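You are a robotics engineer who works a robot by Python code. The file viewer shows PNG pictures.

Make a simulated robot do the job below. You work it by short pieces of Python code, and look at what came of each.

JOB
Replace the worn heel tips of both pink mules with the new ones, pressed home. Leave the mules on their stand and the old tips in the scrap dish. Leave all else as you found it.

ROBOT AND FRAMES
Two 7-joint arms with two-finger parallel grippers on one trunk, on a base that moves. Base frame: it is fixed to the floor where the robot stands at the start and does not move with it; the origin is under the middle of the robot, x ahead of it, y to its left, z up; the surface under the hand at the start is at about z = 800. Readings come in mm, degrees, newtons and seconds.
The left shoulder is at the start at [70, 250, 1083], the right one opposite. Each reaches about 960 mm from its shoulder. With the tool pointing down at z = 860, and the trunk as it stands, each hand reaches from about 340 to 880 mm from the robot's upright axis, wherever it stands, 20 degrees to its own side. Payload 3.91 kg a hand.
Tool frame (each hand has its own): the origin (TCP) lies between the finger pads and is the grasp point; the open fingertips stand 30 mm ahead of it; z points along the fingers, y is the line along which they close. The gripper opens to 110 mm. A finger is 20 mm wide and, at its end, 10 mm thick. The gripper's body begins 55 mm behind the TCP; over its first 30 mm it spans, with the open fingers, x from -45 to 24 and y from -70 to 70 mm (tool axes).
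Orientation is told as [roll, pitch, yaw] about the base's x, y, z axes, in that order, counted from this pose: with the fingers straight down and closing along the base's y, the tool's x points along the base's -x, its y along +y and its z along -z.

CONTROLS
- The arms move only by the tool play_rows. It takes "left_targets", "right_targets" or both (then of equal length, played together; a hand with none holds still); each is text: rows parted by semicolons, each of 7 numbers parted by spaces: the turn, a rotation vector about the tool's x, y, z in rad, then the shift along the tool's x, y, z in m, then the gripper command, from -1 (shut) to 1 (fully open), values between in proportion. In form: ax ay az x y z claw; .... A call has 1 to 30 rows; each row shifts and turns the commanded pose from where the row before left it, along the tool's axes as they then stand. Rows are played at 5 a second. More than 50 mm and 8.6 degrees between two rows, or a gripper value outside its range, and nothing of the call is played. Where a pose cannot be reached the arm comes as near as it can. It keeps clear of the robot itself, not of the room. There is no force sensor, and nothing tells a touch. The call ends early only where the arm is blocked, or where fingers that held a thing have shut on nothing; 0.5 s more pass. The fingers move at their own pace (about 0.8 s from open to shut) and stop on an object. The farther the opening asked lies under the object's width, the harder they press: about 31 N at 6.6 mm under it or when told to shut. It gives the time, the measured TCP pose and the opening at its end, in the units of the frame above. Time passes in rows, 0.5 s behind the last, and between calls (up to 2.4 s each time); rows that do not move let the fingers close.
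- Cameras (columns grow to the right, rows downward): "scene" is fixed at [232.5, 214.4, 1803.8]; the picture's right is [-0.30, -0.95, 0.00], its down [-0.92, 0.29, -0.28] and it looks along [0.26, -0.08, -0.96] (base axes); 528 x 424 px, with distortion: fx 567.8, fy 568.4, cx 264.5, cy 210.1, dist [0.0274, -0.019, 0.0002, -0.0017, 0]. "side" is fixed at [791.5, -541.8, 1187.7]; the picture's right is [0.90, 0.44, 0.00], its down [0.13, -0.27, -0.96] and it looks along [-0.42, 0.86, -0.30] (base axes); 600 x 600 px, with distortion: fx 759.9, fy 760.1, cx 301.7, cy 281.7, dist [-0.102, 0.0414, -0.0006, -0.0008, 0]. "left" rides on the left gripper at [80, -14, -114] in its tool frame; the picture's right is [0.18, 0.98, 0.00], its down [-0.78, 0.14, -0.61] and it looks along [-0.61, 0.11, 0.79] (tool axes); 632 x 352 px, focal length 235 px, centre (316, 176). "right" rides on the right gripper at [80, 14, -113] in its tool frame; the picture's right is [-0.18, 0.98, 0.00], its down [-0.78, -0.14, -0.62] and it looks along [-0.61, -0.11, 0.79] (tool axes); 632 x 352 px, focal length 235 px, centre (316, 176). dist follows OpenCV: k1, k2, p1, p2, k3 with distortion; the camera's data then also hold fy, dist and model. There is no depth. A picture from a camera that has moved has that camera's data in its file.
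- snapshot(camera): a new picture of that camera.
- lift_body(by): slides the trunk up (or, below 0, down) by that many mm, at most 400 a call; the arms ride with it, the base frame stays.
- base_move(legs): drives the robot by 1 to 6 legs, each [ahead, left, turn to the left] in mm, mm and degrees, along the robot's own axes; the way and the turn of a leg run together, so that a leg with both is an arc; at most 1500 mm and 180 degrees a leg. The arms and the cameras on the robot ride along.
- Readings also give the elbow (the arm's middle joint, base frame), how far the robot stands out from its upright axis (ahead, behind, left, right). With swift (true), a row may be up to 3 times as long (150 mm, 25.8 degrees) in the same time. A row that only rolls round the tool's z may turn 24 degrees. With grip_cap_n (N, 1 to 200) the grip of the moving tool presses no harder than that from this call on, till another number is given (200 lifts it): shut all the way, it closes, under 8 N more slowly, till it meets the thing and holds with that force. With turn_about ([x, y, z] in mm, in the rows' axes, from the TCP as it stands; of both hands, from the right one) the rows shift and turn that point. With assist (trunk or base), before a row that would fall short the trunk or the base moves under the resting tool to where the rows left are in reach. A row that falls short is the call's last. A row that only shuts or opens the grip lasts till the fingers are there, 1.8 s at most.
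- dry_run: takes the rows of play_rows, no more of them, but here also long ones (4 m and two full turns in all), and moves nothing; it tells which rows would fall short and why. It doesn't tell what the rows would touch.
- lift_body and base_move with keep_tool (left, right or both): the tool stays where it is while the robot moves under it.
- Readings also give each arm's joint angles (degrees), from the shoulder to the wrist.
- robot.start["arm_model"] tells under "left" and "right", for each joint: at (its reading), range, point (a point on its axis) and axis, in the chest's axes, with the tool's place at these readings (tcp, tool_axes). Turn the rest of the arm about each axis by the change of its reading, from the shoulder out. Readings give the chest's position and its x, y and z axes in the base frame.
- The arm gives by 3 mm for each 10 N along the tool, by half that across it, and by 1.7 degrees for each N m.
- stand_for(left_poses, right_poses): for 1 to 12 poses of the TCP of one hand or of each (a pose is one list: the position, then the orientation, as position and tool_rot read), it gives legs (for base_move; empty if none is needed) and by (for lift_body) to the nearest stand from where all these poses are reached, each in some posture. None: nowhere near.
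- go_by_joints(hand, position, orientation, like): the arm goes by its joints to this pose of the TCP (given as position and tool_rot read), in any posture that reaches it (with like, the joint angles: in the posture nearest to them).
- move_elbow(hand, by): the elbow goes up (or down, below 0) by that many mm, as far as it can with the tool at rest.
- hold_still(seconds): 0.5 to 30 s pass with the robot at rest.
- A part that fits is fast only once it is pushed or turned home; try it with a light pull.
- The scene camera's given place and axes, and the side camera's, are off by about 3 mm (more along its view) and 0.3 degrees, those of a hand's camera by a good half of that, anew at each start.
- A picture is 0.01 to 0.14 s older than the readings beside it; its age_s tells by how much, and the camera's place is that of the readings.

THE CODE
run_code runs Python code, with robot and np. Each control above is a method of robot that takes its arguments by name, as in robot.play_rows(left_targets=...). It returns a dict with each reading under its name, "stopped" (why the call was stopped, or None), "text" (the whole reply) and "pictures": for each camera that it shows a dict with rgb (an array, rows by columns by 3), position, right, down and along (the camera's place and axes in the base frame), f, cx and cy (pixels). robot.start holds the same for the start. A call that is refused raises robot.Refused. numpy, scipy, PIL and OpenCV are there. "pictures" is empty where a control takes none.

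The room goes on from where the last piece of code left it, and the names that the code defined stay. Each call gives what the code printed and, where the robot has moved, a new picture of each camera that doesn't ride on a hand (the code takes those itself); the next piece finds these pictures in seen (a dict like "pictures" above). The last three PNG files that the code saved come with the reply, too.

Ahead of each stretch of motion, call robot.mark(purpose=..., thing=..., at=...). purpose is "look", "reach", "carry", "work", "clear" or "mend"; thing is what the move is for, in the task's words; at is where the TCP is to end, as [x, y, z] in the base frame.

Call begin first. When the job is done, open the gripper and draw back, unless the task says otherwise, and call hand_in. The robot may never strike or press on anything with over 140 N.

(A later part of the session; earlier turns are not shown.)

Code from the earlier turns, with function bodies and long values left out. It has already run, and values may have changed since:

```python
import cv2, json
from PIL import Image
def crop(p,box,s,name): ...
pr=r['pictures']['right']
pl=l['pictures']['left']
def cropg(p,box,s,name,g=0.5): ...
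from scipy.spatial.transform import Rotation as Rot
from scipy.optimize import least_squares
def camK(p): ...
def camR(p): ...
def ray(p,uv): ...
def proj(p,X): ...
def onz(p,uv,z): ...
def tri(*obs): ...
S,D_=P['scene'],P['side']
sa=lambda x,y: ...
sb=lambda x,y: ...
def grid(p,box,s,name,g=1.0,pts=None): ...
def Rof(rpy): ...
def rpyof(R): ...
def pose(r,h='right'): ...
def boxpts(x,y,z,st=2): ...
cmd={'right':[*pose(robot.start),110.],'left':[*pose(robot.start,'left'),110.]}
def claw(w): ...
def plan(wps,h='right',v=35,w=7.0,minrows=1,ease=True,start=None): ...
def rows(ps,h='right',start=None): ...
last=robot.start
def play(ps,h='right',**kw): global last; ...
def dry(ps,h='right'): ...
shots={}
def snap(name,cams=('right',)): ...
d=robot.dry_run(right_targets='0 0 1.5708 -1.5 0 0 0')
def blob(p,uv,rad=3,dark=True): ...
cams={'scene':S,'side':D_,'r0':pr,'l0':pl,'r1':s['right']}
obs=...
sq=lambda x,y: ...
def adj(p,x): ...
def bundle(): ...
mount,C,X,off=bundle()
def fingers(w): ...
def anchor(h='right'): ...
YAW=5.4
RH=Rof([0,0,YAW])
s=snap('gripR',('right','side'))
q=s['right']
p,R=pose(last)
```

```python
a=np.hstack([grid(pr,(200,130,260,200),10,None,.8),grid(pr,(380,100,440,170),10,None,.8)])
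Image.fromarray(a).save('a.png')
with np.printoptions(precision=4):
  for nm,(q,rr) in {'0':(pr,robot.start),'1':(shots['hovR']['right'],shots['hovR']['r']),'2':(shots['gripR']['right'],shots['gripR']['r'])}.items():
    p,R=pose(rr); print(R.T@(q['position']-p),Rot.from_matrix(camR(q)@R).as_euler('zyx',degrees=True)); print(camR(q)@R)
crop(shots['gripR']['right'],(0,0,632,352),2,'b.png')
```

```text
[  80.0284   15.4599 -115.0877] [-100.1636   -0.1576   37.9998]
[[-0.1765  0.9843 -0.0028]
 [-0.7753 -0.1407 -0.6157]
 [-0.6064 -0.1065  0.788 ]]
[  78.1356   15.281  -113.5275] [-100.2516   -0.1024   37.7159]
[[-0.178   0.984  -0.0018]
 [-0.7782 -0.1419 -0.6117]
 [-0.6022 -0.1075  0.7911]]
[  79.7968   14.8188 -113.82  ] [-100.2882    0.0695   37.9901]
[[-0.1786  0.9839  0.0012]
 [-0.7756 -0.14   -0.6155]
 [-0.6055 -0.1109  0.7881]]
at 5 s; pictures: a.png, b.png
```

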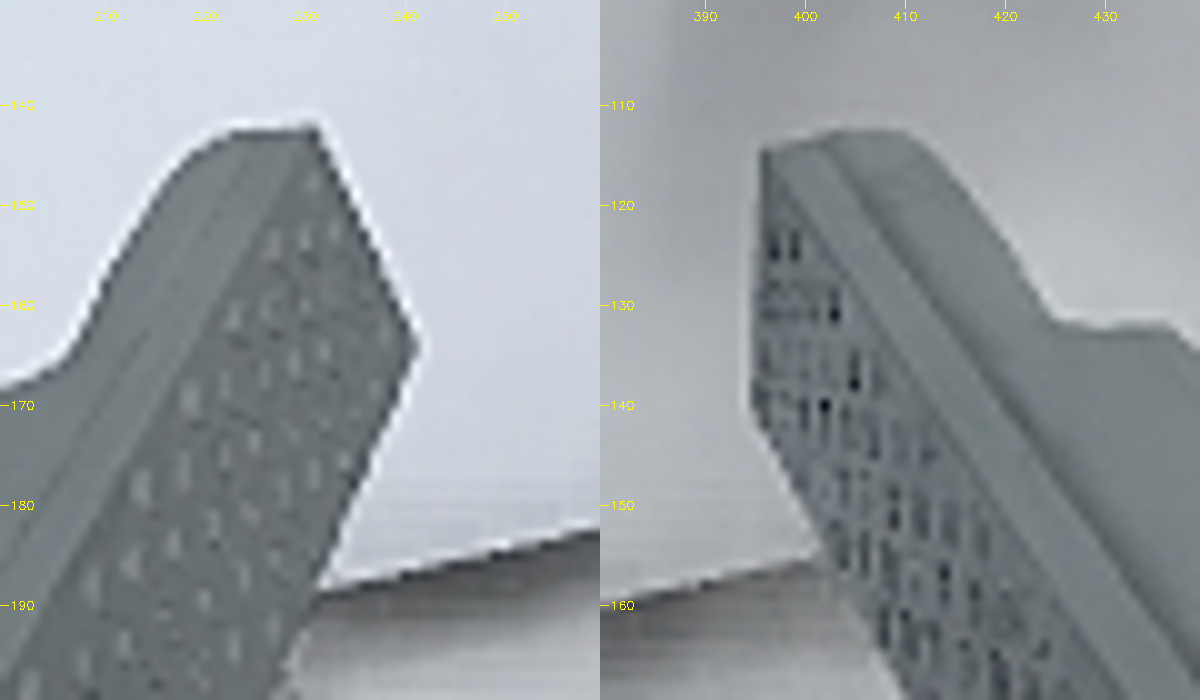

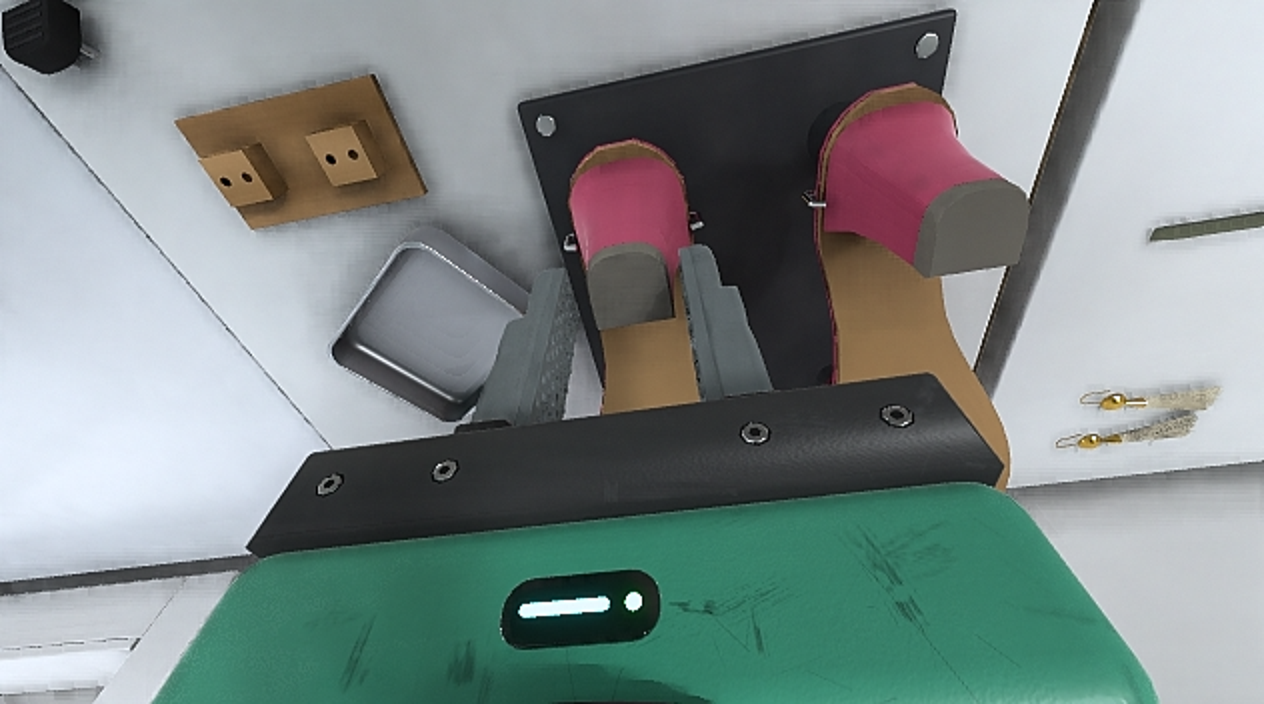

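```python
Mct=Rot.from_euler('zyx',[-100.23,-0.06,37.9],degrees=True).as_matrix()
def toolcam(t,M): return {'position':np.array(t,float),'right':M[0],'down':M[1],'along':M[2],'f':235.4,'cx':316.,'cy':176.}
pc=[(110,1,-1,(231,141.7)),(110,-1,-1,(241.5,164)),(110,1,1,(395.4,114.2)),(110,-1,1,(394.6,141)),(48.9,1,-1,(274,134.7)),(48.9,1,1,(347.6,121.8)),(36.8,1,-1,(282.6,133.3)),(36.8,1,1,(338.6,123.4))]
def f(x):
    c=adj(toolcam([79.5,14.8,-113.7],Mct),x[:6]); res=list(x[:6]/[1.5,1.5,1.5,.2,.2,.2])
    for w,a,b,uv in pc: res+=list((proj(c,[a*x[6],b*(w+x[7])/2,29.7])[0]-uv)/.3)
    return res+[x[7]/.5]
o=least_squares(f,[0,0,0,0,0,0,9.5,0]); print(o.x,o.cost)
TC=adj(toolcam([79.5,14.8,-113.7],Mct),o.x[:6]); print(TC['position'])
def tool_from_cam(c):
    R=camR(c).T@camR(TC); return np.array(c['position'])-R@TC['position'],R
def cam_from_tool(p,R,rgb=None):
    c=toolcam(p+R@TC['position'],camR(TC)@R.T); c['rgb']=rgb; return c
q=shots['gripR']['right']; cams['r2']=q
obs['Rfr']['r2']=(298.6,165.0); obs['Rfl']['r2']=(336.9,158.3)
qa=adj(q,mount)
for n in ['h1','h2','h3','h4']: obs[n]['r2']=blob(q,proj(qa,X[n])[0],4)
for n in ['s1','s2']:
    obs[n]['r2']=blob(q,proj(qa,X[n])[0],8,False); obs[n]['r1']=blob(cams['r1'],obs[n]['r1'],7,False)
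mount,C,X,off=bundle()
for k in ['r0','r1','r2']:
    p,R=tool_from_cam(C[k]); print(k,p,rpyof(R))
print(R.T@(X['Rfr']-p),R.T@(X['Rfl']-p))
grid(q,(0,0,70,50),16,'a.png',.5);
```

```text
[ 1.29 -0.29  0.95  0.   -0.09 -0.04  9.73  0.8 ] 6.184346012725251
[  78.92   16.01 -112.77]
cost 12.43150769674875 mount [-0.37 -0.39  0.76 -0.02 -0.02 -0.03]
scene [-1.89 -1.76 -2.16 -0.07  0.02  0.09]
side [-0.26 -1.98 -0.08 -0.13  0.13  0.25]
r0 [-0.11 -0.16 -0.02 -0.03  0.02  0.02]
l0 [-0.06 -0.36 -0.24 -0.05  0.01 -0.01]
r1 [-0.12 -0.02 -0.2   0.01  0.05  0.03]
r2 [ 0.16  0.11  0.32  0.01 -0.07 -0.07]
Rfr [456.91 184.86 934.47] {'scene': [-0.5, -0.0], 'side': [0.0, -0.0], 'r1': [-0.2, 0.1], 'r2': [-0.0, -0.2]}
Rfl [454.29 211.51 934.06] {'scene': [0.3, 0.1], 'side': [0.1, 0.0], 'r1': [0.2, -0.2], 'r2': [-0.1, 0.2]}
Lfr [446.07 293.25 934.78] {'scene': [-0.2, -0.3], 'side': [-0.1, -0.0], 'r1': [-0.0, -0.1]}
Lfl [443.56 320.24 934.2 ] {'scene': [-0.0, -0.0], 'side': [-0.1, 0.1], 'r1': [0.1, 0.1]}
s1 [414.61 156.54 810.06] {'scene': [0.3, -0.2], 'side': [0.2, -0.0], 'r1': [0.1, -0.1], 'r2': [-0.0, -0.1]}
s2 [396.13 340.39 808.27] {'scene': [0.1, 0.3], 'r1': [-0.1, 0.1], 'r2': [0.1, 0.1]}
s3 [605.01 362.28 809.02] {'side': [0.0, -0.0], 'l0': [-0.0, -0.0]}
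s4 [624.17 176.84 810.5 ] {'side': [0.0, -0.0], 'r0': [-0.0, -0.1]}
h1 [417.13  60.24 821.38] {'scene': [0.0, 0.0], 'side': [-0.1, -0.0], 'r1': [-0.1, 0.1], 'r2': [0.1, -0.0]}
h2 [418.43  47.8  821.05] {'scene': [0.1, 0.0], 'side': [-0.1, -0.0], 'r1': [-0.0, -0.0], 'r2': [0.1, 0.1]}
h3 [422.99   0.67 821.21] {'scene': [-0.1, -0.0], 'side': [-0.0, 0.0], 'r1': [-0.0, 0.0], 'r2': [-0.0, -0.0]}
h4 [424.24 -11.62 821.24] {'scene': [-0.1, 0.1], 'side': [0.0, 0.0], 'r1': [-0.1, 0.0], 'r2': [-0.0, 0.0]}
r0 [ 577.43  -17.36 1108.06] [-0.1   0.06 -0.06]
r1 [ 440.23  193.57 1001.29] [-0.24  0.01  5.64]
r2 [444.19 196.04 955.54] [-0.01  0.34  5.1 ]
[-11.81 -12.27  21.01] [-11.57  14.51  21.41]
at 5 s; pictures: a.png
```

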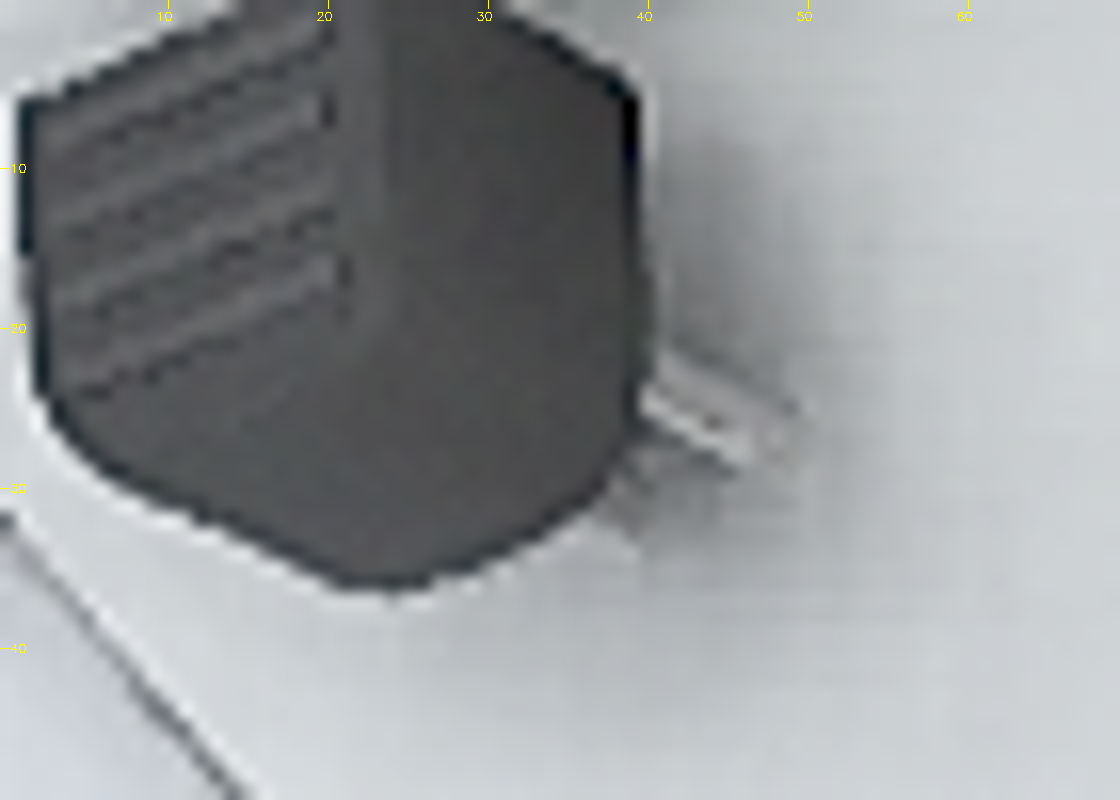

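```python
def rel(d,w=None,h='right',frame='tool'):
    p,R,w0=cmd[h]; return [p+(R@np.array(d,float) if frame=='tool' else np.array(d,float)),R,w0 if w is None else w]
a=rel([0,1.1,.3]); r=play([a,[a[0],a[1],0]])
s=snap('closedR',('right','side'))
robot.mark(purpose='work',thing='worn heel tip of the right mule',at=[444,199,967])
r=play(plan([rel([0,0,12],frame='base')],v=3))
s=snap('pullR',('right','side'))
Image.fromarray(np.hstack([grid(shots[k]['side'],(280,240,370,380),7,None,.8) for k in ('closedR','pullR')])).save('a.png')
Image.fromarray(np.hstack([grid(shots[k]['right'],(260,60,370,190),6,None,.8) for k in ('closedR','pullR')])).save('b.png')
```

```text
t 5.6 cmd [444.4 199.1 954.7] [0.  0.  5.4] | got [444.3, 199.4, 954.5] [0.4, 0.2, 5.3] w 26.9 stopped None
t 7.1 cmd [444.4 199.1 966.7] [0.  0.  5.4] | got [445.5, 199.9, 968.4] [0.2, 0.1, 5.2] w 26.9 stopped None
at 7 s; pictures: scene, side, a.png, b.png
```

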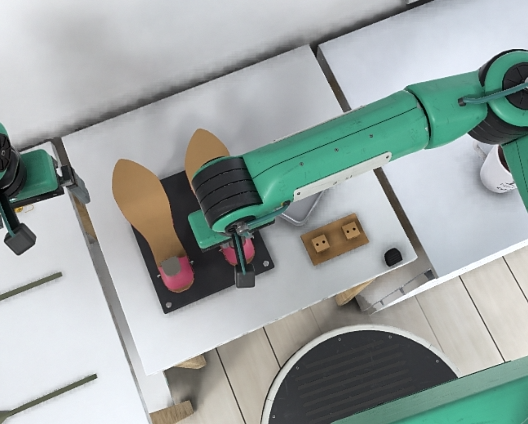

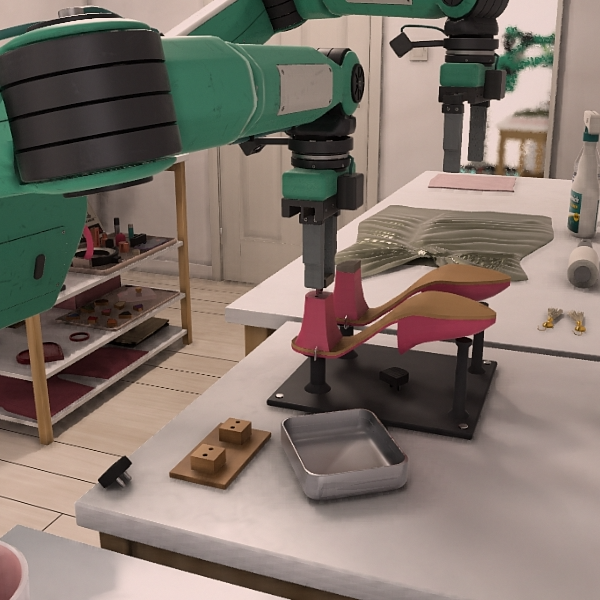

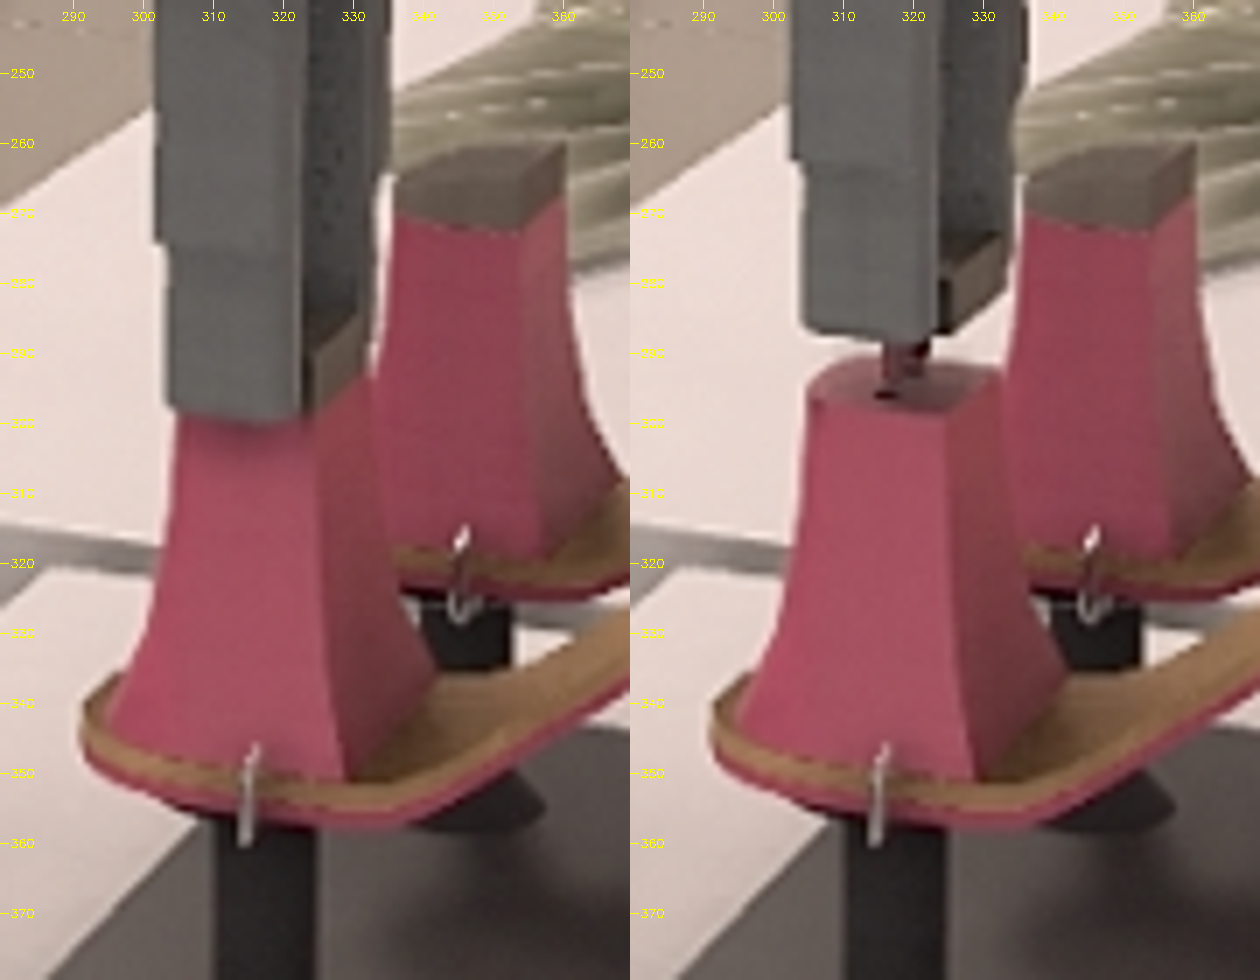

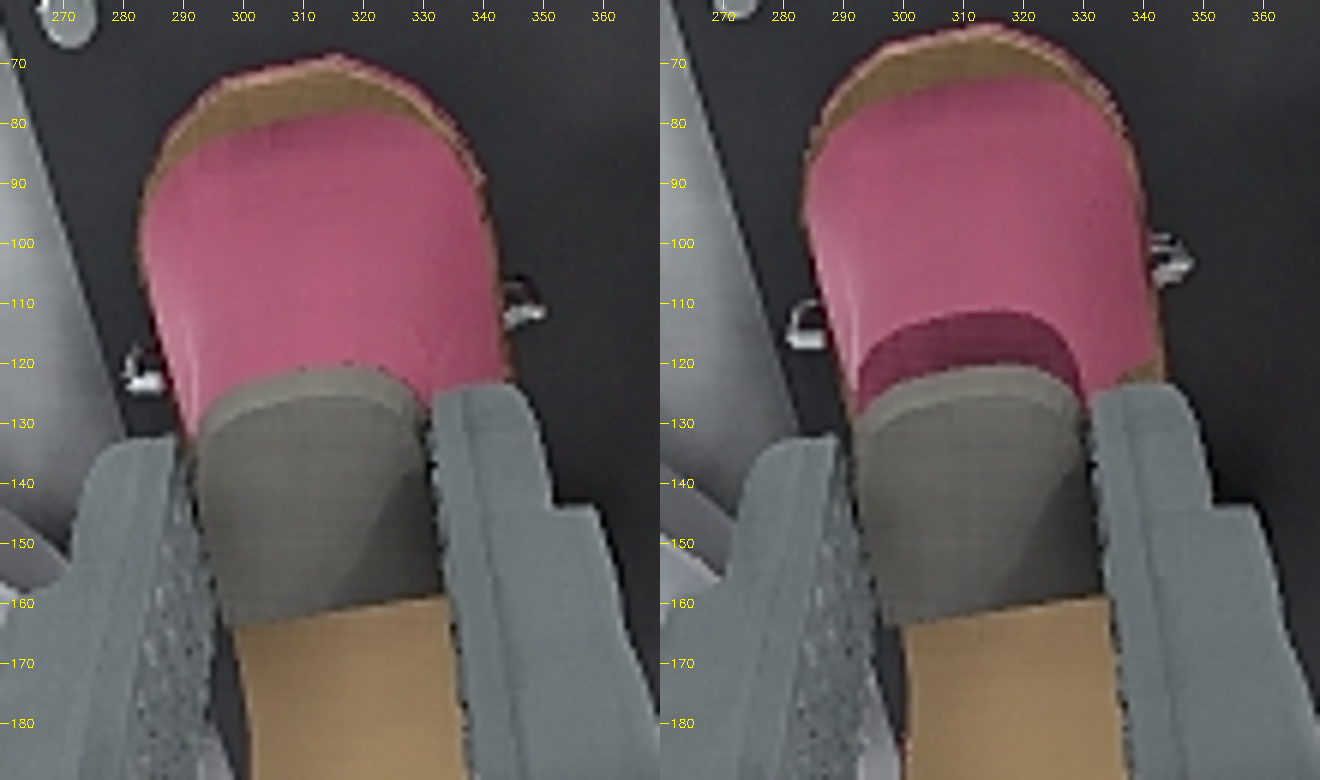

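```python
Sa,Da=adj(S,off['scene']),adj(D_,off['side'])
dc=[]
for a,b in [((762,156),(856,538)),((925,245),(982,690)),((803,455),(700,737)),((633,355),(610,574))]:
    x,e=tri((Sa,sa(*a)),(Da,sb(*b))); print(x,e); dc.append(x)
dc=np.array(dc); print(dc.mean(0))
print('table corner',tri((Sa,sa(1268,590)),(Da,(76,502))))
for k in ('closedR','pullR'):
    p,R=tool_from_cam(adj(shots[k]['right'],mount)); print(k,p,rpyof(R))
```

```text
[572.38  53.11 877.13] [array([4.6, 4.8]), array([12.3, -2.9])]
[574.66   9.28 837.92] [array([-14.9, -17.3]), array([-46.9,   6.8])]
[485.08  73.97 767.  ] [array([-4.5, -4.2]), array([-11.2,   1.6])]
[490.67 112.18 826.62] [array([18.5, 15.4]), array([40.1, -9.7])]
[530.7   62.13 827.17]
table corner (array([ 345.23, -106.2 ,  799.01]), [array([-0.4, -0.2]), array([-1.,  0.])])
closedR [444.12 196.3  956.27] [0.19 0.12 5.21]
pullR [444.22 197.37 967.89] [ 0.13 -0.03  5.26]
at 7 s; pictures: none, as the robot has not moved
```

```python
dc=[]
for a,b in [((762,156),(982,690)),((925,245),(700,737)),((803,455),(610,574)),((633,355),(856,538))]:
    x,e=tri((Sa,sa(*a)),(Da,sb(*b))); print(x,e); dc.append(x)
dc=np.array(dc); print(dc.mean(0))
```

```text
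[602.68  50.59 829.92] [array([-0.6, -0.7]), array([-1.8,  0.4])]
[537.36  -7.94 828.17] [array([0.2, 0.2]), array([ 0.5, -0.1])]
[461.55  76.73 824.84] [array([-0.1, -0.1]), array([-0.2,  0. ])]
[528.29 135.36 827.35] [array([-0.1, -0.1]), array([-0.2,  0. ])]
[532.47  63.68 827.57]
at 7 s; pictures: none, as the robot has not moved
```

```python
robot.mark(purpose='carry',thing='worn heel tip to the scrap dish',at=[521,78,846])
r=play(plan([((447,195,988),RH,0),((505,105,965),RH,0),((521,78,900),RH,0),((521,78,846),RH,0)],v=38))
s=snap('dish1',('right','side'))
robot.mark(purpose='clear',thing='worn heel tip in the scrap dish',at=[521,78,846])
r=play([rel([0,0,0],44)])
s=snap('dish1b',('right','side'))
grid(s['right'],(0,0,632,352),2,'a.png',.6); grid(s['side'],(260,330,460,520),5,'b.png',.7);
ps=plan([((521,80,930),RH,44),((495,150,1000),RH,44),((445,280,1005),RH,44),((433.5,307.5,980),RH,44)],v=40); print(len(ps)); dry(ps+plan([((433.5,307.5,955),RH,44)],start=ps[-1]))
```

```text
t 9.3 cmd [521.  78. 846.] [0.  0.  5.4] | got [520.1, 79.3, 846.0] [0.1, 0.1, 5.3] w 26.9 stopped None
t 9.9 cmd [521.  78. 846.] [0.  0.  5.4] | got [519.7, 79.6, 846.1] [0.1, 0.1, 5.3] w 43.9 stopped None
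11
right hand would fall short: row 11 (row 11: joint 2 at its end (1 is at the shoulder); short by 13.0 mm and 0.0 degrees; no clear posture reaches the last pose from here; it does with the base 71.0 mm ahead and 71.0 to the left; it does with the tool turned by [10.0, 12.0, 0.0] degrees about the base axes; with assist the robot looks for a place from which the rows are in reach)
at 10 s; pictures: scene, side, a.png, b.png
```

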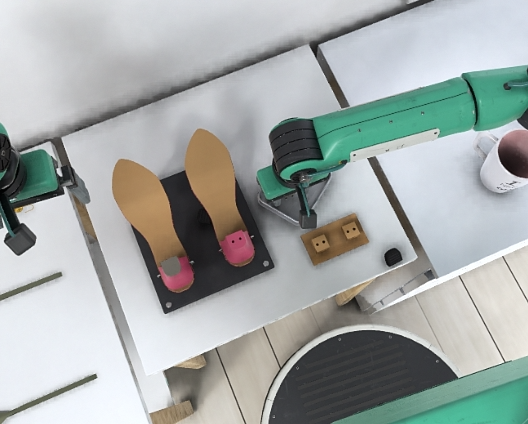

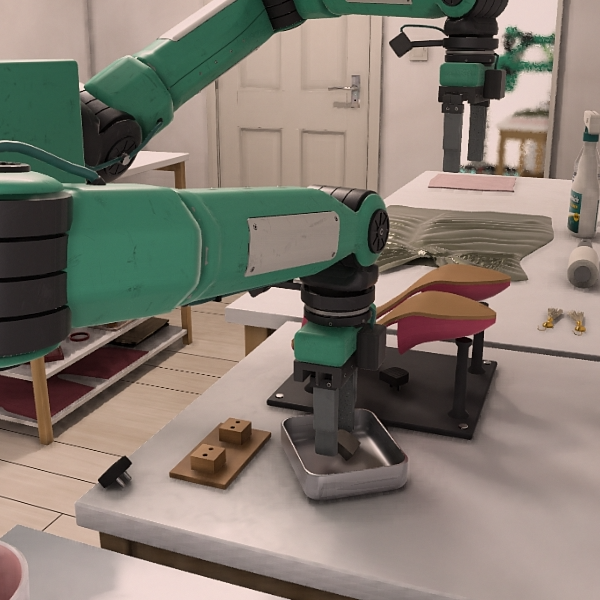

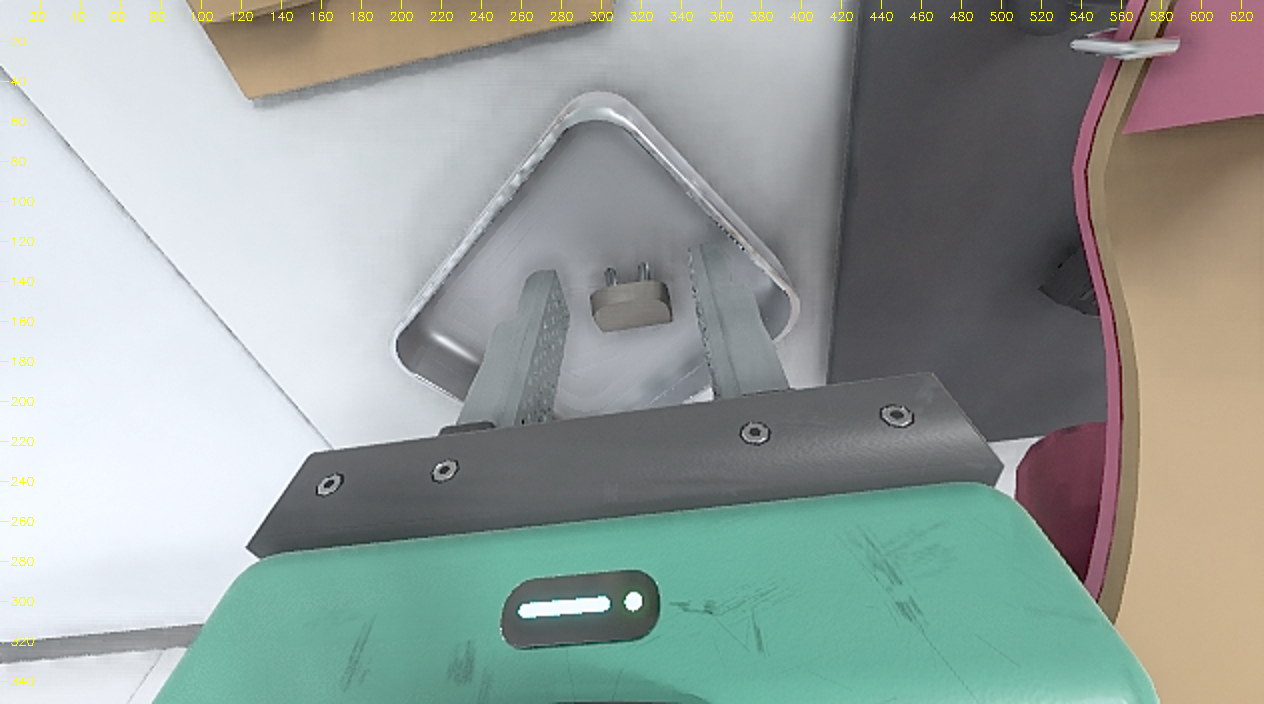

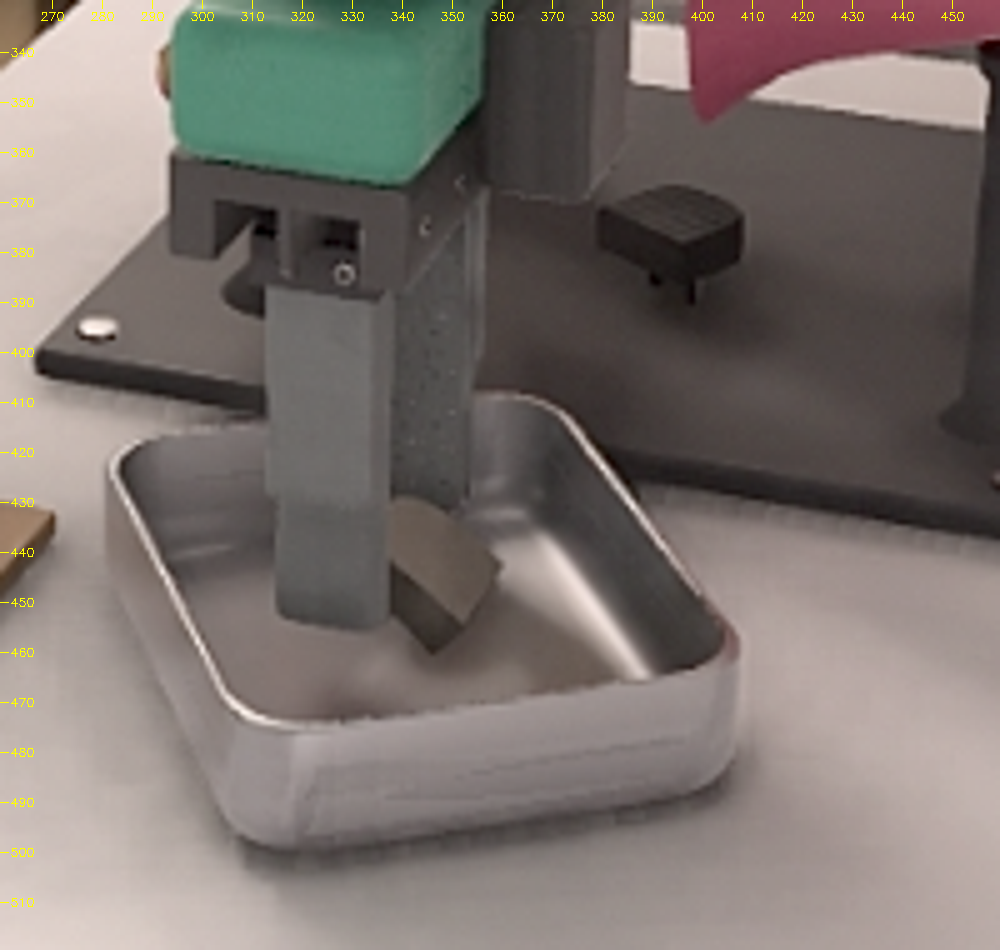

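```python
grid(Da,(285,255,520,430),6,'a.png',.8)
hsv=cv2.cvtColor(cv2.resize(S['rgb'],None,fx=4,fy=4,interpolation=cv2.INTER_CUBIC),cv2.COLOR_RGB2HSV)
m=((hsv[...,1]>70)&(hsv[...,2]>70)).astype(np.uint8)
m=cv2.morphologyEx(m,cv2.MORPH_OPEN,np.ones((3,3)))
n,lab=cv2.connectedComponents(m)
from scipy.ndimage import binary_fill_holes
mR=binary_fill_holes(lab==lab[170*4,210*4]); mL=binary_fill_holes(lab==lab[195*4,140*4])
im=cv2.resize(S['rgb'],None,fx=4,fy=4,interpolation=cv2.INTER_CUBIC)
cR=max(cv2.findContours(mR.astype(np.uint8),0,1)[0],key=len); cL=max(cv2.findContours(mL.astype(np.uint8),0,1)[0],key=len)
cv2.drawContours(im,[cR,cL],-1,(0,255,0),1)
Image.fromarray(im[440:1300,400:1200]).save('b.png')
```

```text
at 10 s; pictures: a.png, b.png
```

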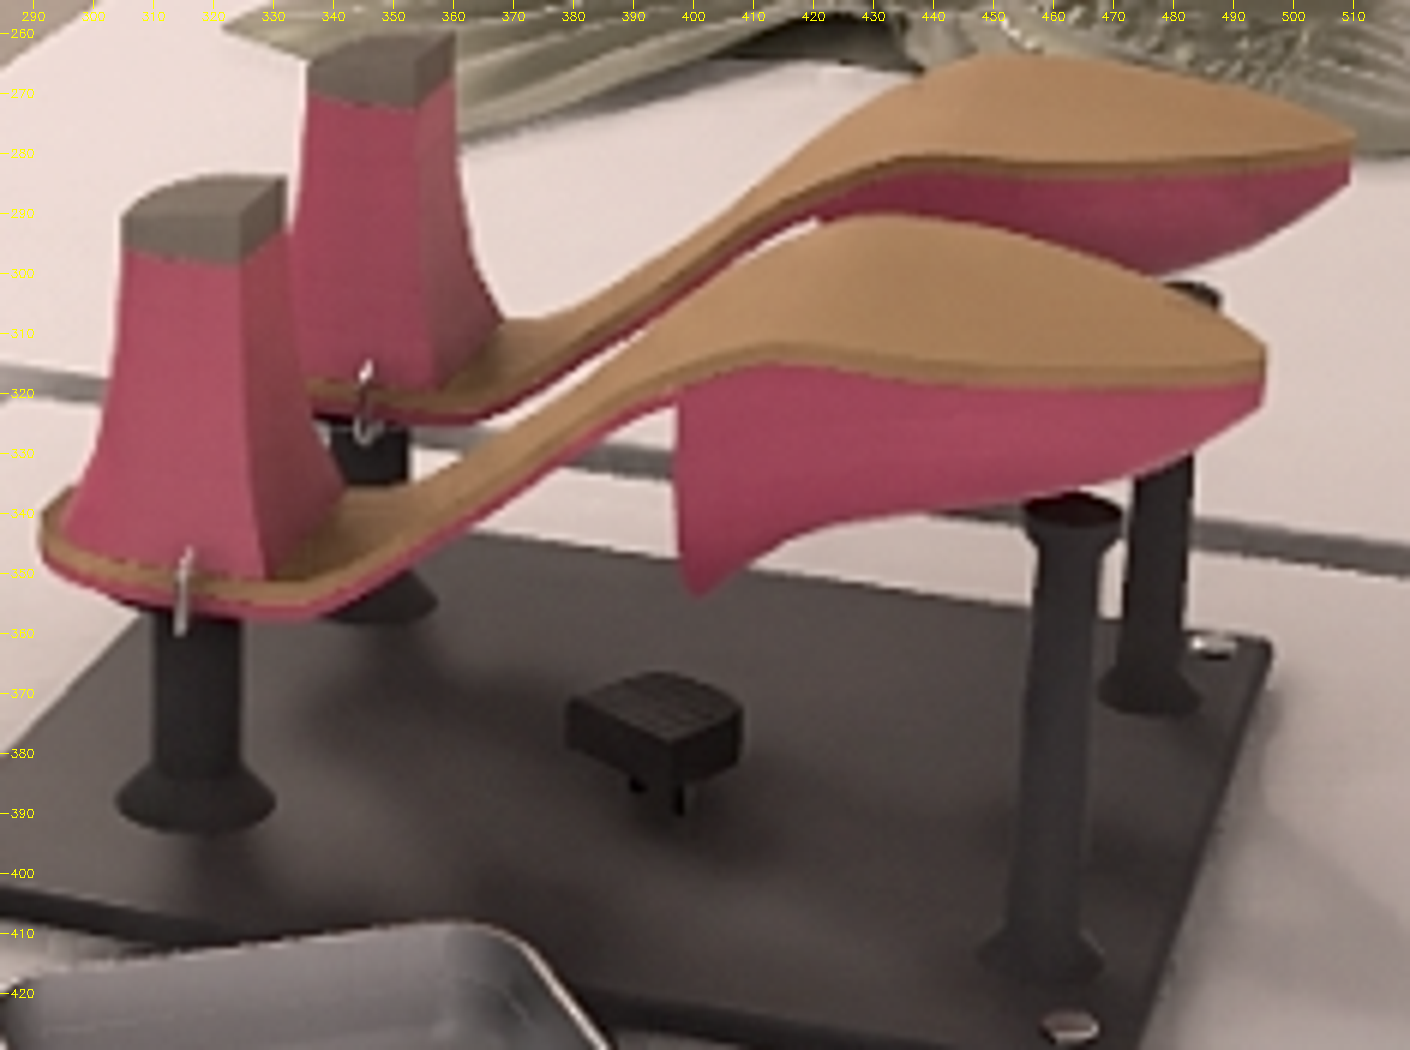

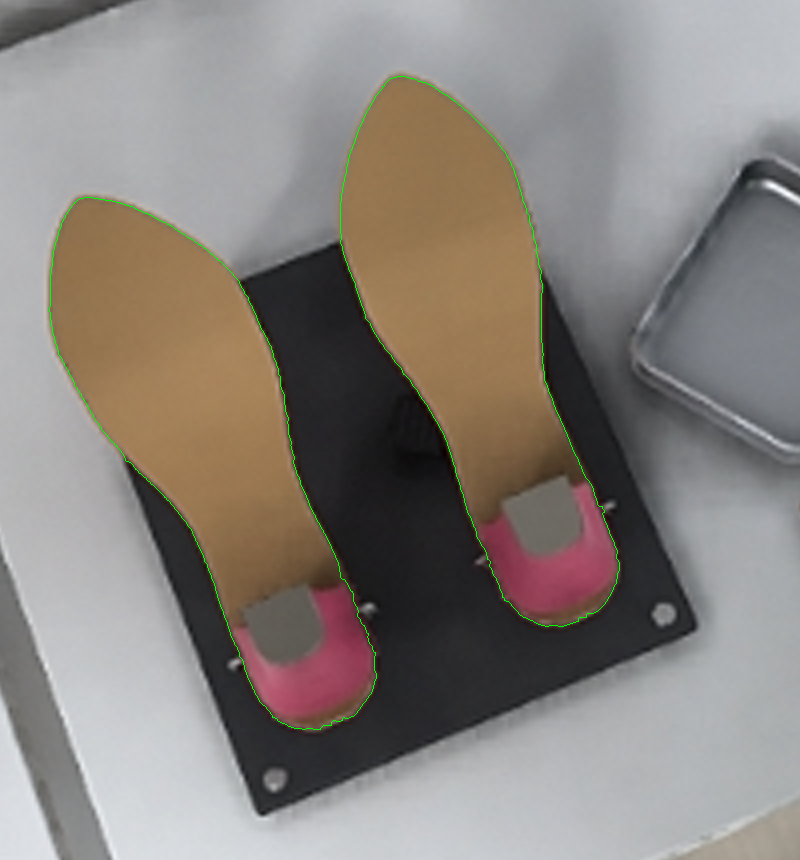

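```python
sc=lambda x,y:(285+(x+.5)/6-.5,255+(y+.5)/6-.5)
ya=np.radians(5.45); eu=np.array([np.cos(ya),np.sin(ya),0]); ev=np.array([-np.sin(ya),np.cos(ya),0]); Rm=np.array([eu,ev,[0,0,1]]).T
Om=(X['Rfr']+X['Rfl'])/2; Om[2]=0
tom=lambda P:(np.array(P)-Om)@Rm
frm=lambda P:np.array(P)@Rm.T+Om
def hit(uv,mask):
    o,d=ray(Da,uv); P=o+np.arange(600,1100,.25)[:,None]*d; w=np.round((proj(Sa,P)+.5)*4-.5).astype(int)
    ok=mask[np.clip(w[:,1],0,mask.shape[0]-1),np.clip(w[:,0],0,mask.shape[1]-1)]
    return P[np.argmax(ok)]
prof=[]
for pt in [(150,571),(260,581),(310,581),(350,565),(400,541),(450,516),(500,484),(550,450),(600,415),(650,387),(700,362),(750,347),(800,344),(850,351),(950,362),(1050,367),(1150,369),(1240,364)]:
    a=tom(hit(sc(*pt),mR)); prof.append(a); print('R',a)
for pt in [(430,391),(480,392),(550,360),(620,318),(690,265),(760,213),(830,175),(900,156),(1000,158),(1100,160),(1250,155)]:
    print('L',tom(hit(sc(*pt),mL)))
for nm,pt,z in [('heelpost',(196,800),807),('toepost',(1040,950),807),('toepostL',(1149,692),807)]:
    print(nm,tom(onz(Da,sc(*pt),z)))
def onv(uv,v):
    o,d=ray(Da,uv); o=tom(o); d=d@Rm; return o+d*(v-o[1])/d[1]
for pt in [(700,598),(750,563),(820,528),(950,510),(1100,487)]: print('vamp',onv(sc(*pt),-12),onv(sc(*pt),-25))
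print('vamp top',onv(sc(678,392),-33))
La=C['l0']
b1=tri((Da,(379.6,370.6)),(La,(151.3,7)))[0]; b2=tri((Da,(396.3,378.2)),(La,(147.5,27.7)))[0]; print(b1,b2,tom(b1),tom(b2))
print('dish',tom(dc)); print('plate',[tom(onz(Sa,sa(*a),807)) for a in [(696,627),(261,815)]], tom(X['s3']),tom(X['s4']))
```

```text
R [-12.51 -25.56 866.25]
R [  9.41 -25.99 867.7 ]
R [ 18.89 -25.17 868.81]
R [ 26.4  -24.66 872.92]
R [ 35.78 -24.29 878.9 ]
R [ 45.2  -24.46 885.23]
R [ 54.59 -25.04 892.99]
R [ 64.52 -28.19 902.02]
R [ 74.65 -32.86 911.64]
R [ 84.43 -36.79 919.51]
R [ 93.7  -39.24 926.15]
R [102.85 -41.46 930.8 ]
R [111.6  -41.91 932.62]
R [120.49 -42.99 932.85]
R [137.62 -42.96 933.08]
R [153.74 -38.08 932.66]
R [169.51 -30.8  931.92]
R [183.32 -20.63 931.23]
L [  8.2   84.21 867.77]
L [ 18.81  84.67 868.81]
L [ 33.3   85.3  877.48]
L [ 47.54  85.78 888.23]
L [ 62.06  83.76 901.96]
L [ 76.91  78.89 916.11]
L [ 91.19  75.61 926.57]
L [104.71  75.92 931.9 ]
L [123.98  77.11 933.34]
L [142.29  83.57 933.17]
L [168.88 100.84 932.29]
heelpost [-12.92   2.44 807.  ]
toepost [154.38  -2.6  807.  ]
toepostL [154.86 123.65 807.  ]
vamp [ 89.39 -12.   870.96] [ 92.38 -25.   876.44]
vamp [ 98.31 -12.   879.14] [101.15 -25.   884.48]
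vamp [110.76 -12.   887.73] [113.39 -25.   892.92]
vamp [133.93 -12.   894.48] [136.16 -25.   899.55]
vamp [160.03 -12.   902.49] [161.82 -25.   907.42]
vamp top [ 88.56 -33.   917.85]
[508.07 232.08 829.36] [532.43 221.61 828.82] [ 55.45  28.76 829.36] [ 78.71  16.02 828.82]
dish [[ 132.4  -160.9   829.92]
 [  61.81 -212.96  828.17]
 [  -5.61 -121.47  824.84]
 [  66.39  -69.45  827.35]]
plate [array([-55.57, -48.45, 807.  ]), array([-57.35, 157.85, 807.  ])] [164.32 149.16 809.02] [165.78 -37.26 810.5 ]
at 10 s; pictures: none, as the robot has not moved
```

```python
def cyl(r,z0,z1,st=3,c=(0,0)):
    a=np.linspace(0,2*np.pi,max(8,int(2*np.pi*r/st)),endpoint=False)
    return np.array([[c[0]+r*np.cos(t),c[1]+r*np.sin(t),z] for t in a for z in np.linspace(z0,z1,max(2,int(abs(z1-z0)/st)+1))])
def gboxes(w):
    B=[((-20,20),(-52,52),(-100,-55)),((-45,-20),(-16,16),(-92,-56))]
    for sg in (1,-1):
        o=lambda a,b:tuple(sorted((sg*(w/2+a),sg*(w/2+b))))
        B+=[((-10,10),o(0,10),(3,30)),((-10,10),o(0,15),(-43,3)),((-12,12),o(0,15),(-55,-43))]
    return B
def gw(w): return np.vstack([boxpts(*b) for b in gboxes(w)]+[cyl(29,-104,-104)])
p,R=tool_from_cam(C['r0']); p=p+[0,1.3,0]
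grid(Da,(280,0,440,130),8,'a.png',.6,gw(110)@R.T+p)
p,R=pose(last)
grid(adj(shots['dish1b']['side'],off['side']),(280,270,400,460),6,'b.png',.6,gw(44)@R.T+p)
c=dict(TC); c['rgb']=shots['dish1b']['right']['rgb']; grid(c,(0,0,632,352),2,'c.png',.7,gw(44));
```

```text
at 10 s; pictures: a.png, b.png, c.png
```

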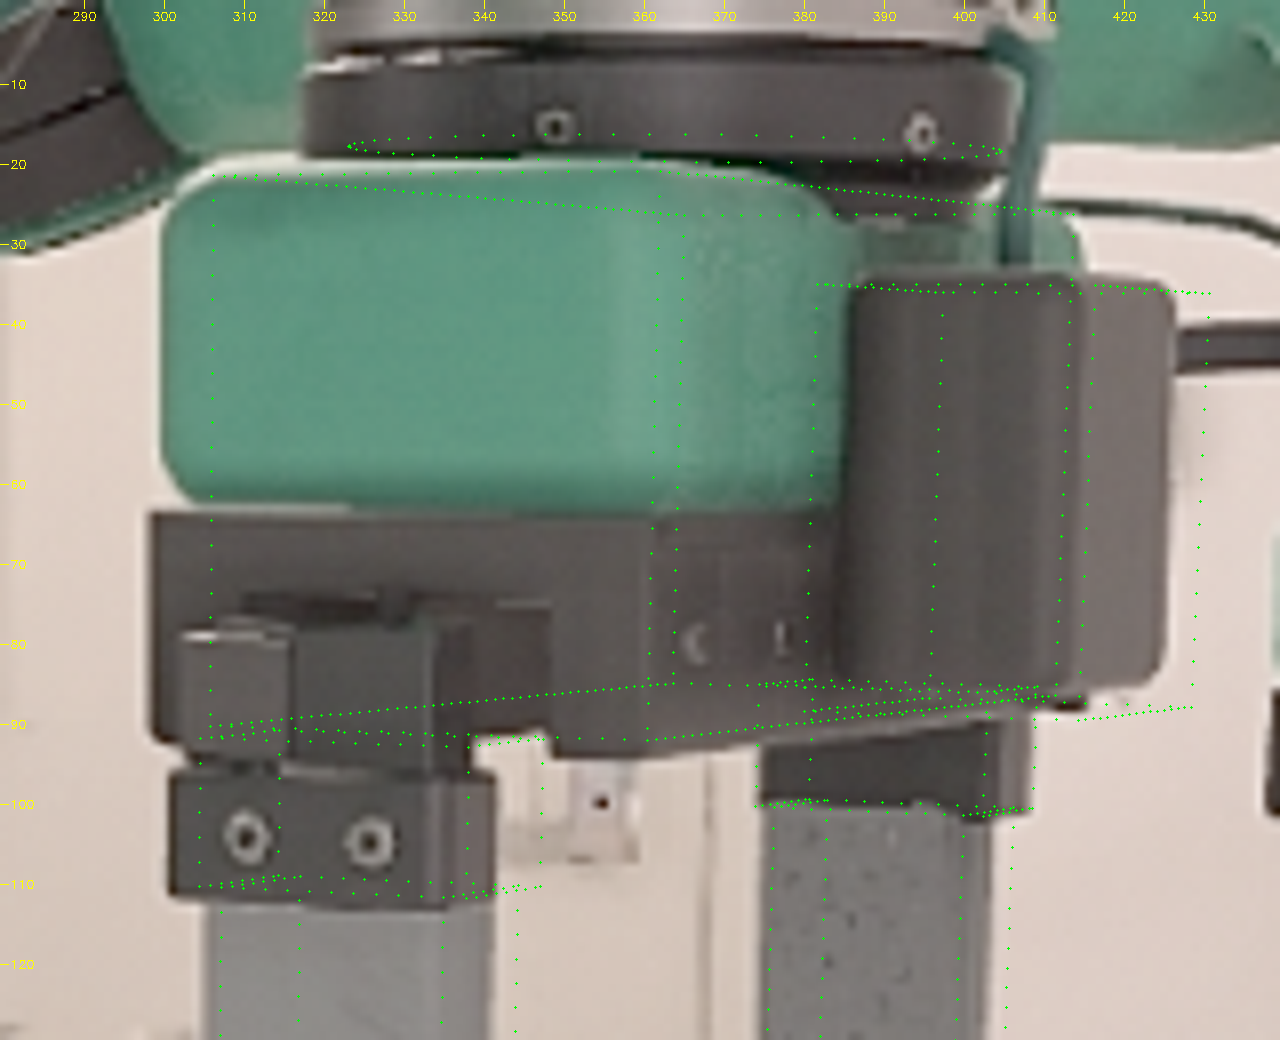

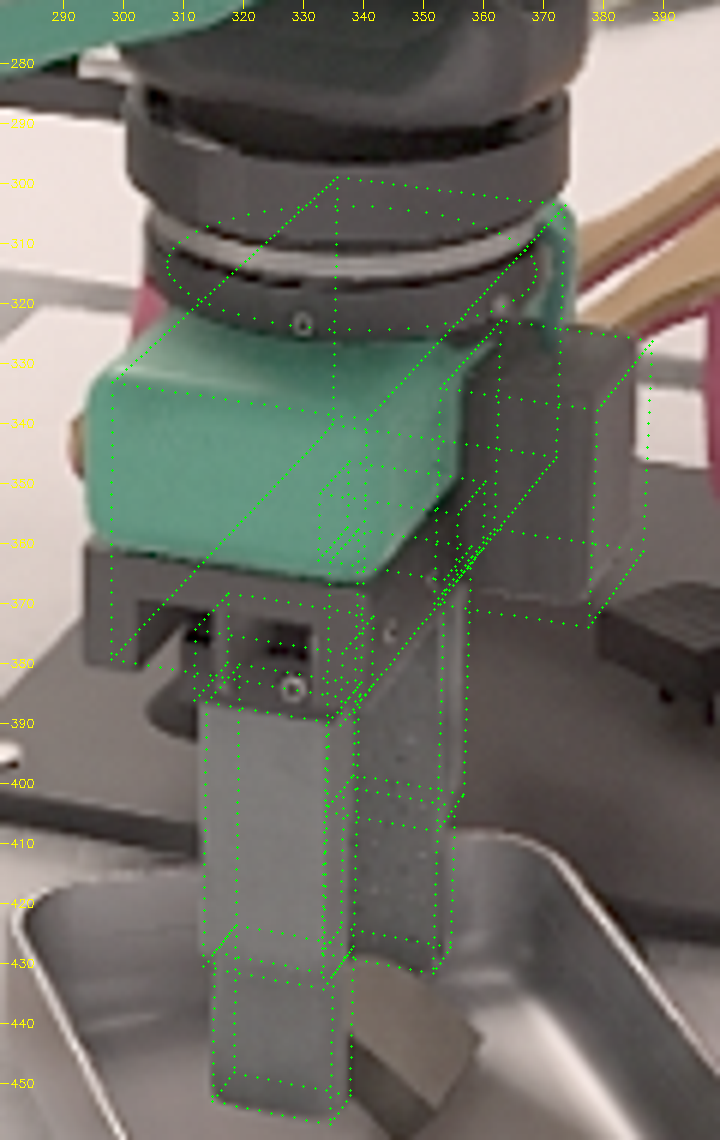

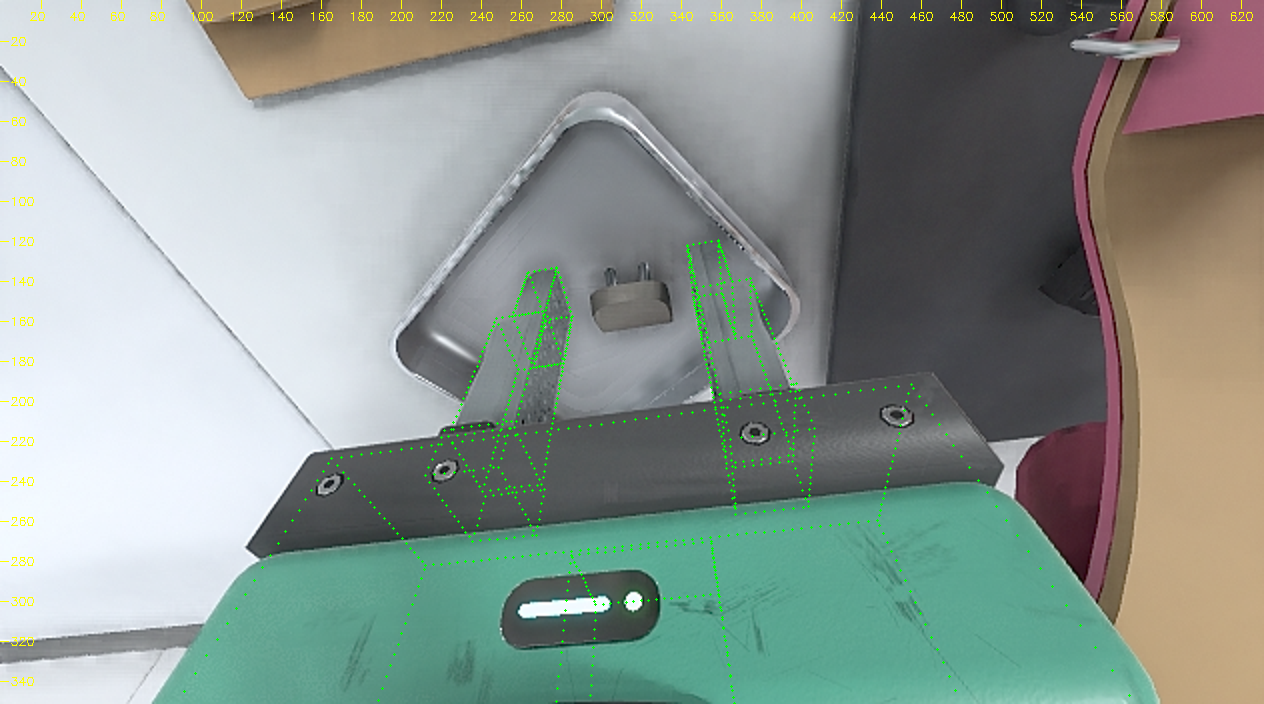

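```python
prof=np.array(prof)
hu=lambda u:np.interp(u,np.r_[-45,prof[:,0],195],np.r_[866,prof[:,2],931])
def outline(c):
    out=[]
    for uv in (c[::3,0]+.5)/4-.5:
        o,d=ray(Sa,uv); z=900
        for _ in range(8): a=tom(o+d*(z-o[2])/d[2]); z=hu(a[0])
        out.append(a)
    return np.array(out)
def mule(c,v0):
    ol=outline(c); P=[]
    for u in np.arange(-36,190,2.):
        k=np.abs(ol[:,0]-u)<1.5
        if k.sum()<2: continue
        a,b=ol[k,1].min()-.5,ol[k,1].max()+.5
        if u<8: a,b=max(a,v0-26),min(b,v0+26)
        for v in np.linspace(a,b,int((b-a)/2.5)+2):
            for dz in (0,-4,-8): P.append([u,v,hu(u)+dz])
        if u>=86:
            zm=np.interp(u,[88,98,110,133,160,188],[866,876,885,892,900,920]); 
            for t in np.linspace(0,np.pi,50):
                P.append([u,(a+b)/2+((b-a)/2+1)*np.sign(np.cos(t))*abs(np.cos(t))**.8,hu(u)-6-(hu(u)-6-zm)*np.sin(t)**.8 if np.sin(t)>0 else hu(u)-6])
    for z in np.arange(867,925,2.):
        k=((924-z)/57)**2; hw=14+k*11; 
        P+=list(boxpts((-27-k*9,.5+k*8),(v0-hw,v0+hw),(z,z),2.5))
    P+=list(cyl(9,807,860,2.5,(-13,v0)))+list(cyl(16,807,811,2.5,(-13,v0)))+list(cyl(20,854,860,2.5,(-13,v0)))+list(boxpts((-10,-5),(v0-32,v0+32),(858,872)))
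    return np.array(P)
MR,ML=mule(cR,0),mule(cL,109.2)
posts=np.vstack([cyl(10,807,895,2.5,(154,-8)),cyl(10,807,895,2.5,(154,119))])
gx,gy=np.meshgrid(np.arange(-56,176,3.),np.arange(-49,159,3.)); plate=np.c_[gx.ravel(),gy.ravel(),np.full(gx.size,807.5)]
qd=adj(shots['dish1b']['right'],mount)
rim=[tom(onz(qd,((x+.5)/2-.5,(y+.5)/2-.5),828)) for x,y in [(600,92),(630,105),(700,180),(785,278),(800,305),(790,335),(570,105),(480,220),(398,325),(391,347),(400,370)]]
print(np.array(rim))
dcm=tom(dc); cen=dcm.mean(0); e1=(dcm[3]+dcm[2]-dcm[0]-dcm[1]); e1[2]=0; e1/=np.linalg.norm(e1); e2=np.array([e1[1],-e1[0],0])
print((np.array(rim)-cen)@np.array([e1,e2]).T)
def rrect(a,b,r):
    P=[]
    for sx,sy,t0 in [(1,1,0),(-1,1,90),(-1,-1,180),(1,-1,270)]:
        P+=[[sx*(a-r)+r*np.cos(t),sy*(b-r)+r*np.sin(t)] for t in np.radians(t0+np.linspace(0,90,12))]
    P=np.array(P+[P[0]]); s=np.r_[0,np.cumsum(np.linalg.norm(np.diff(P,axis=0),axis=1))]; t=np.arange(0,s[-1],2.)
    return np.c_[np.interp(t,s,P[:,0]),np.interp(t,s,P[:,1])]
dish=rrect(61,49,15)@np.array([e1,e2])+[cen[0],cen[1],828.5]
grid(qd,(150,0,632,260),3,'a.png',.7,frm(dish)); grid(Da,(260,250,520,510),5,'b.png',.7,frm(np.vstack([dish,MR[::5],posts[::5]])));
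```

```text
[[  -7.86 -122.54  828.  ]
 [  -3.66 -115.78  828.  ]
 [  18.14 -100.25  828.  ]
 [  53.52  -76.78  828.  ]
 [  64.64  -71.8   828.  ]
 [  76.42  -74.8   828.  ]
 [  -6.41 -130.6   828.  ]
 [  17.88 -164.15  828.  ]
 [  47.73 -205.3   828.  ]
 [  55.93 -212.2   828.  ]
 [  66.25 -214.15  828.  ]]
[[ 57.27 -46.86]
 [ 60.26 -39.48]
 [ 59.96 -12.72]
 [ 58.07  29.69]
 [ 55.55  41.61]
 [ 46.18  49.36]
 [ 49.9  -50.44]
 [  8.48 -50.59]
 [-42.35 -50.72]
 [-52.76 -48.16]
 [-60.41 -40.97]]
at 10 s; pictures: a.png, b.png
```

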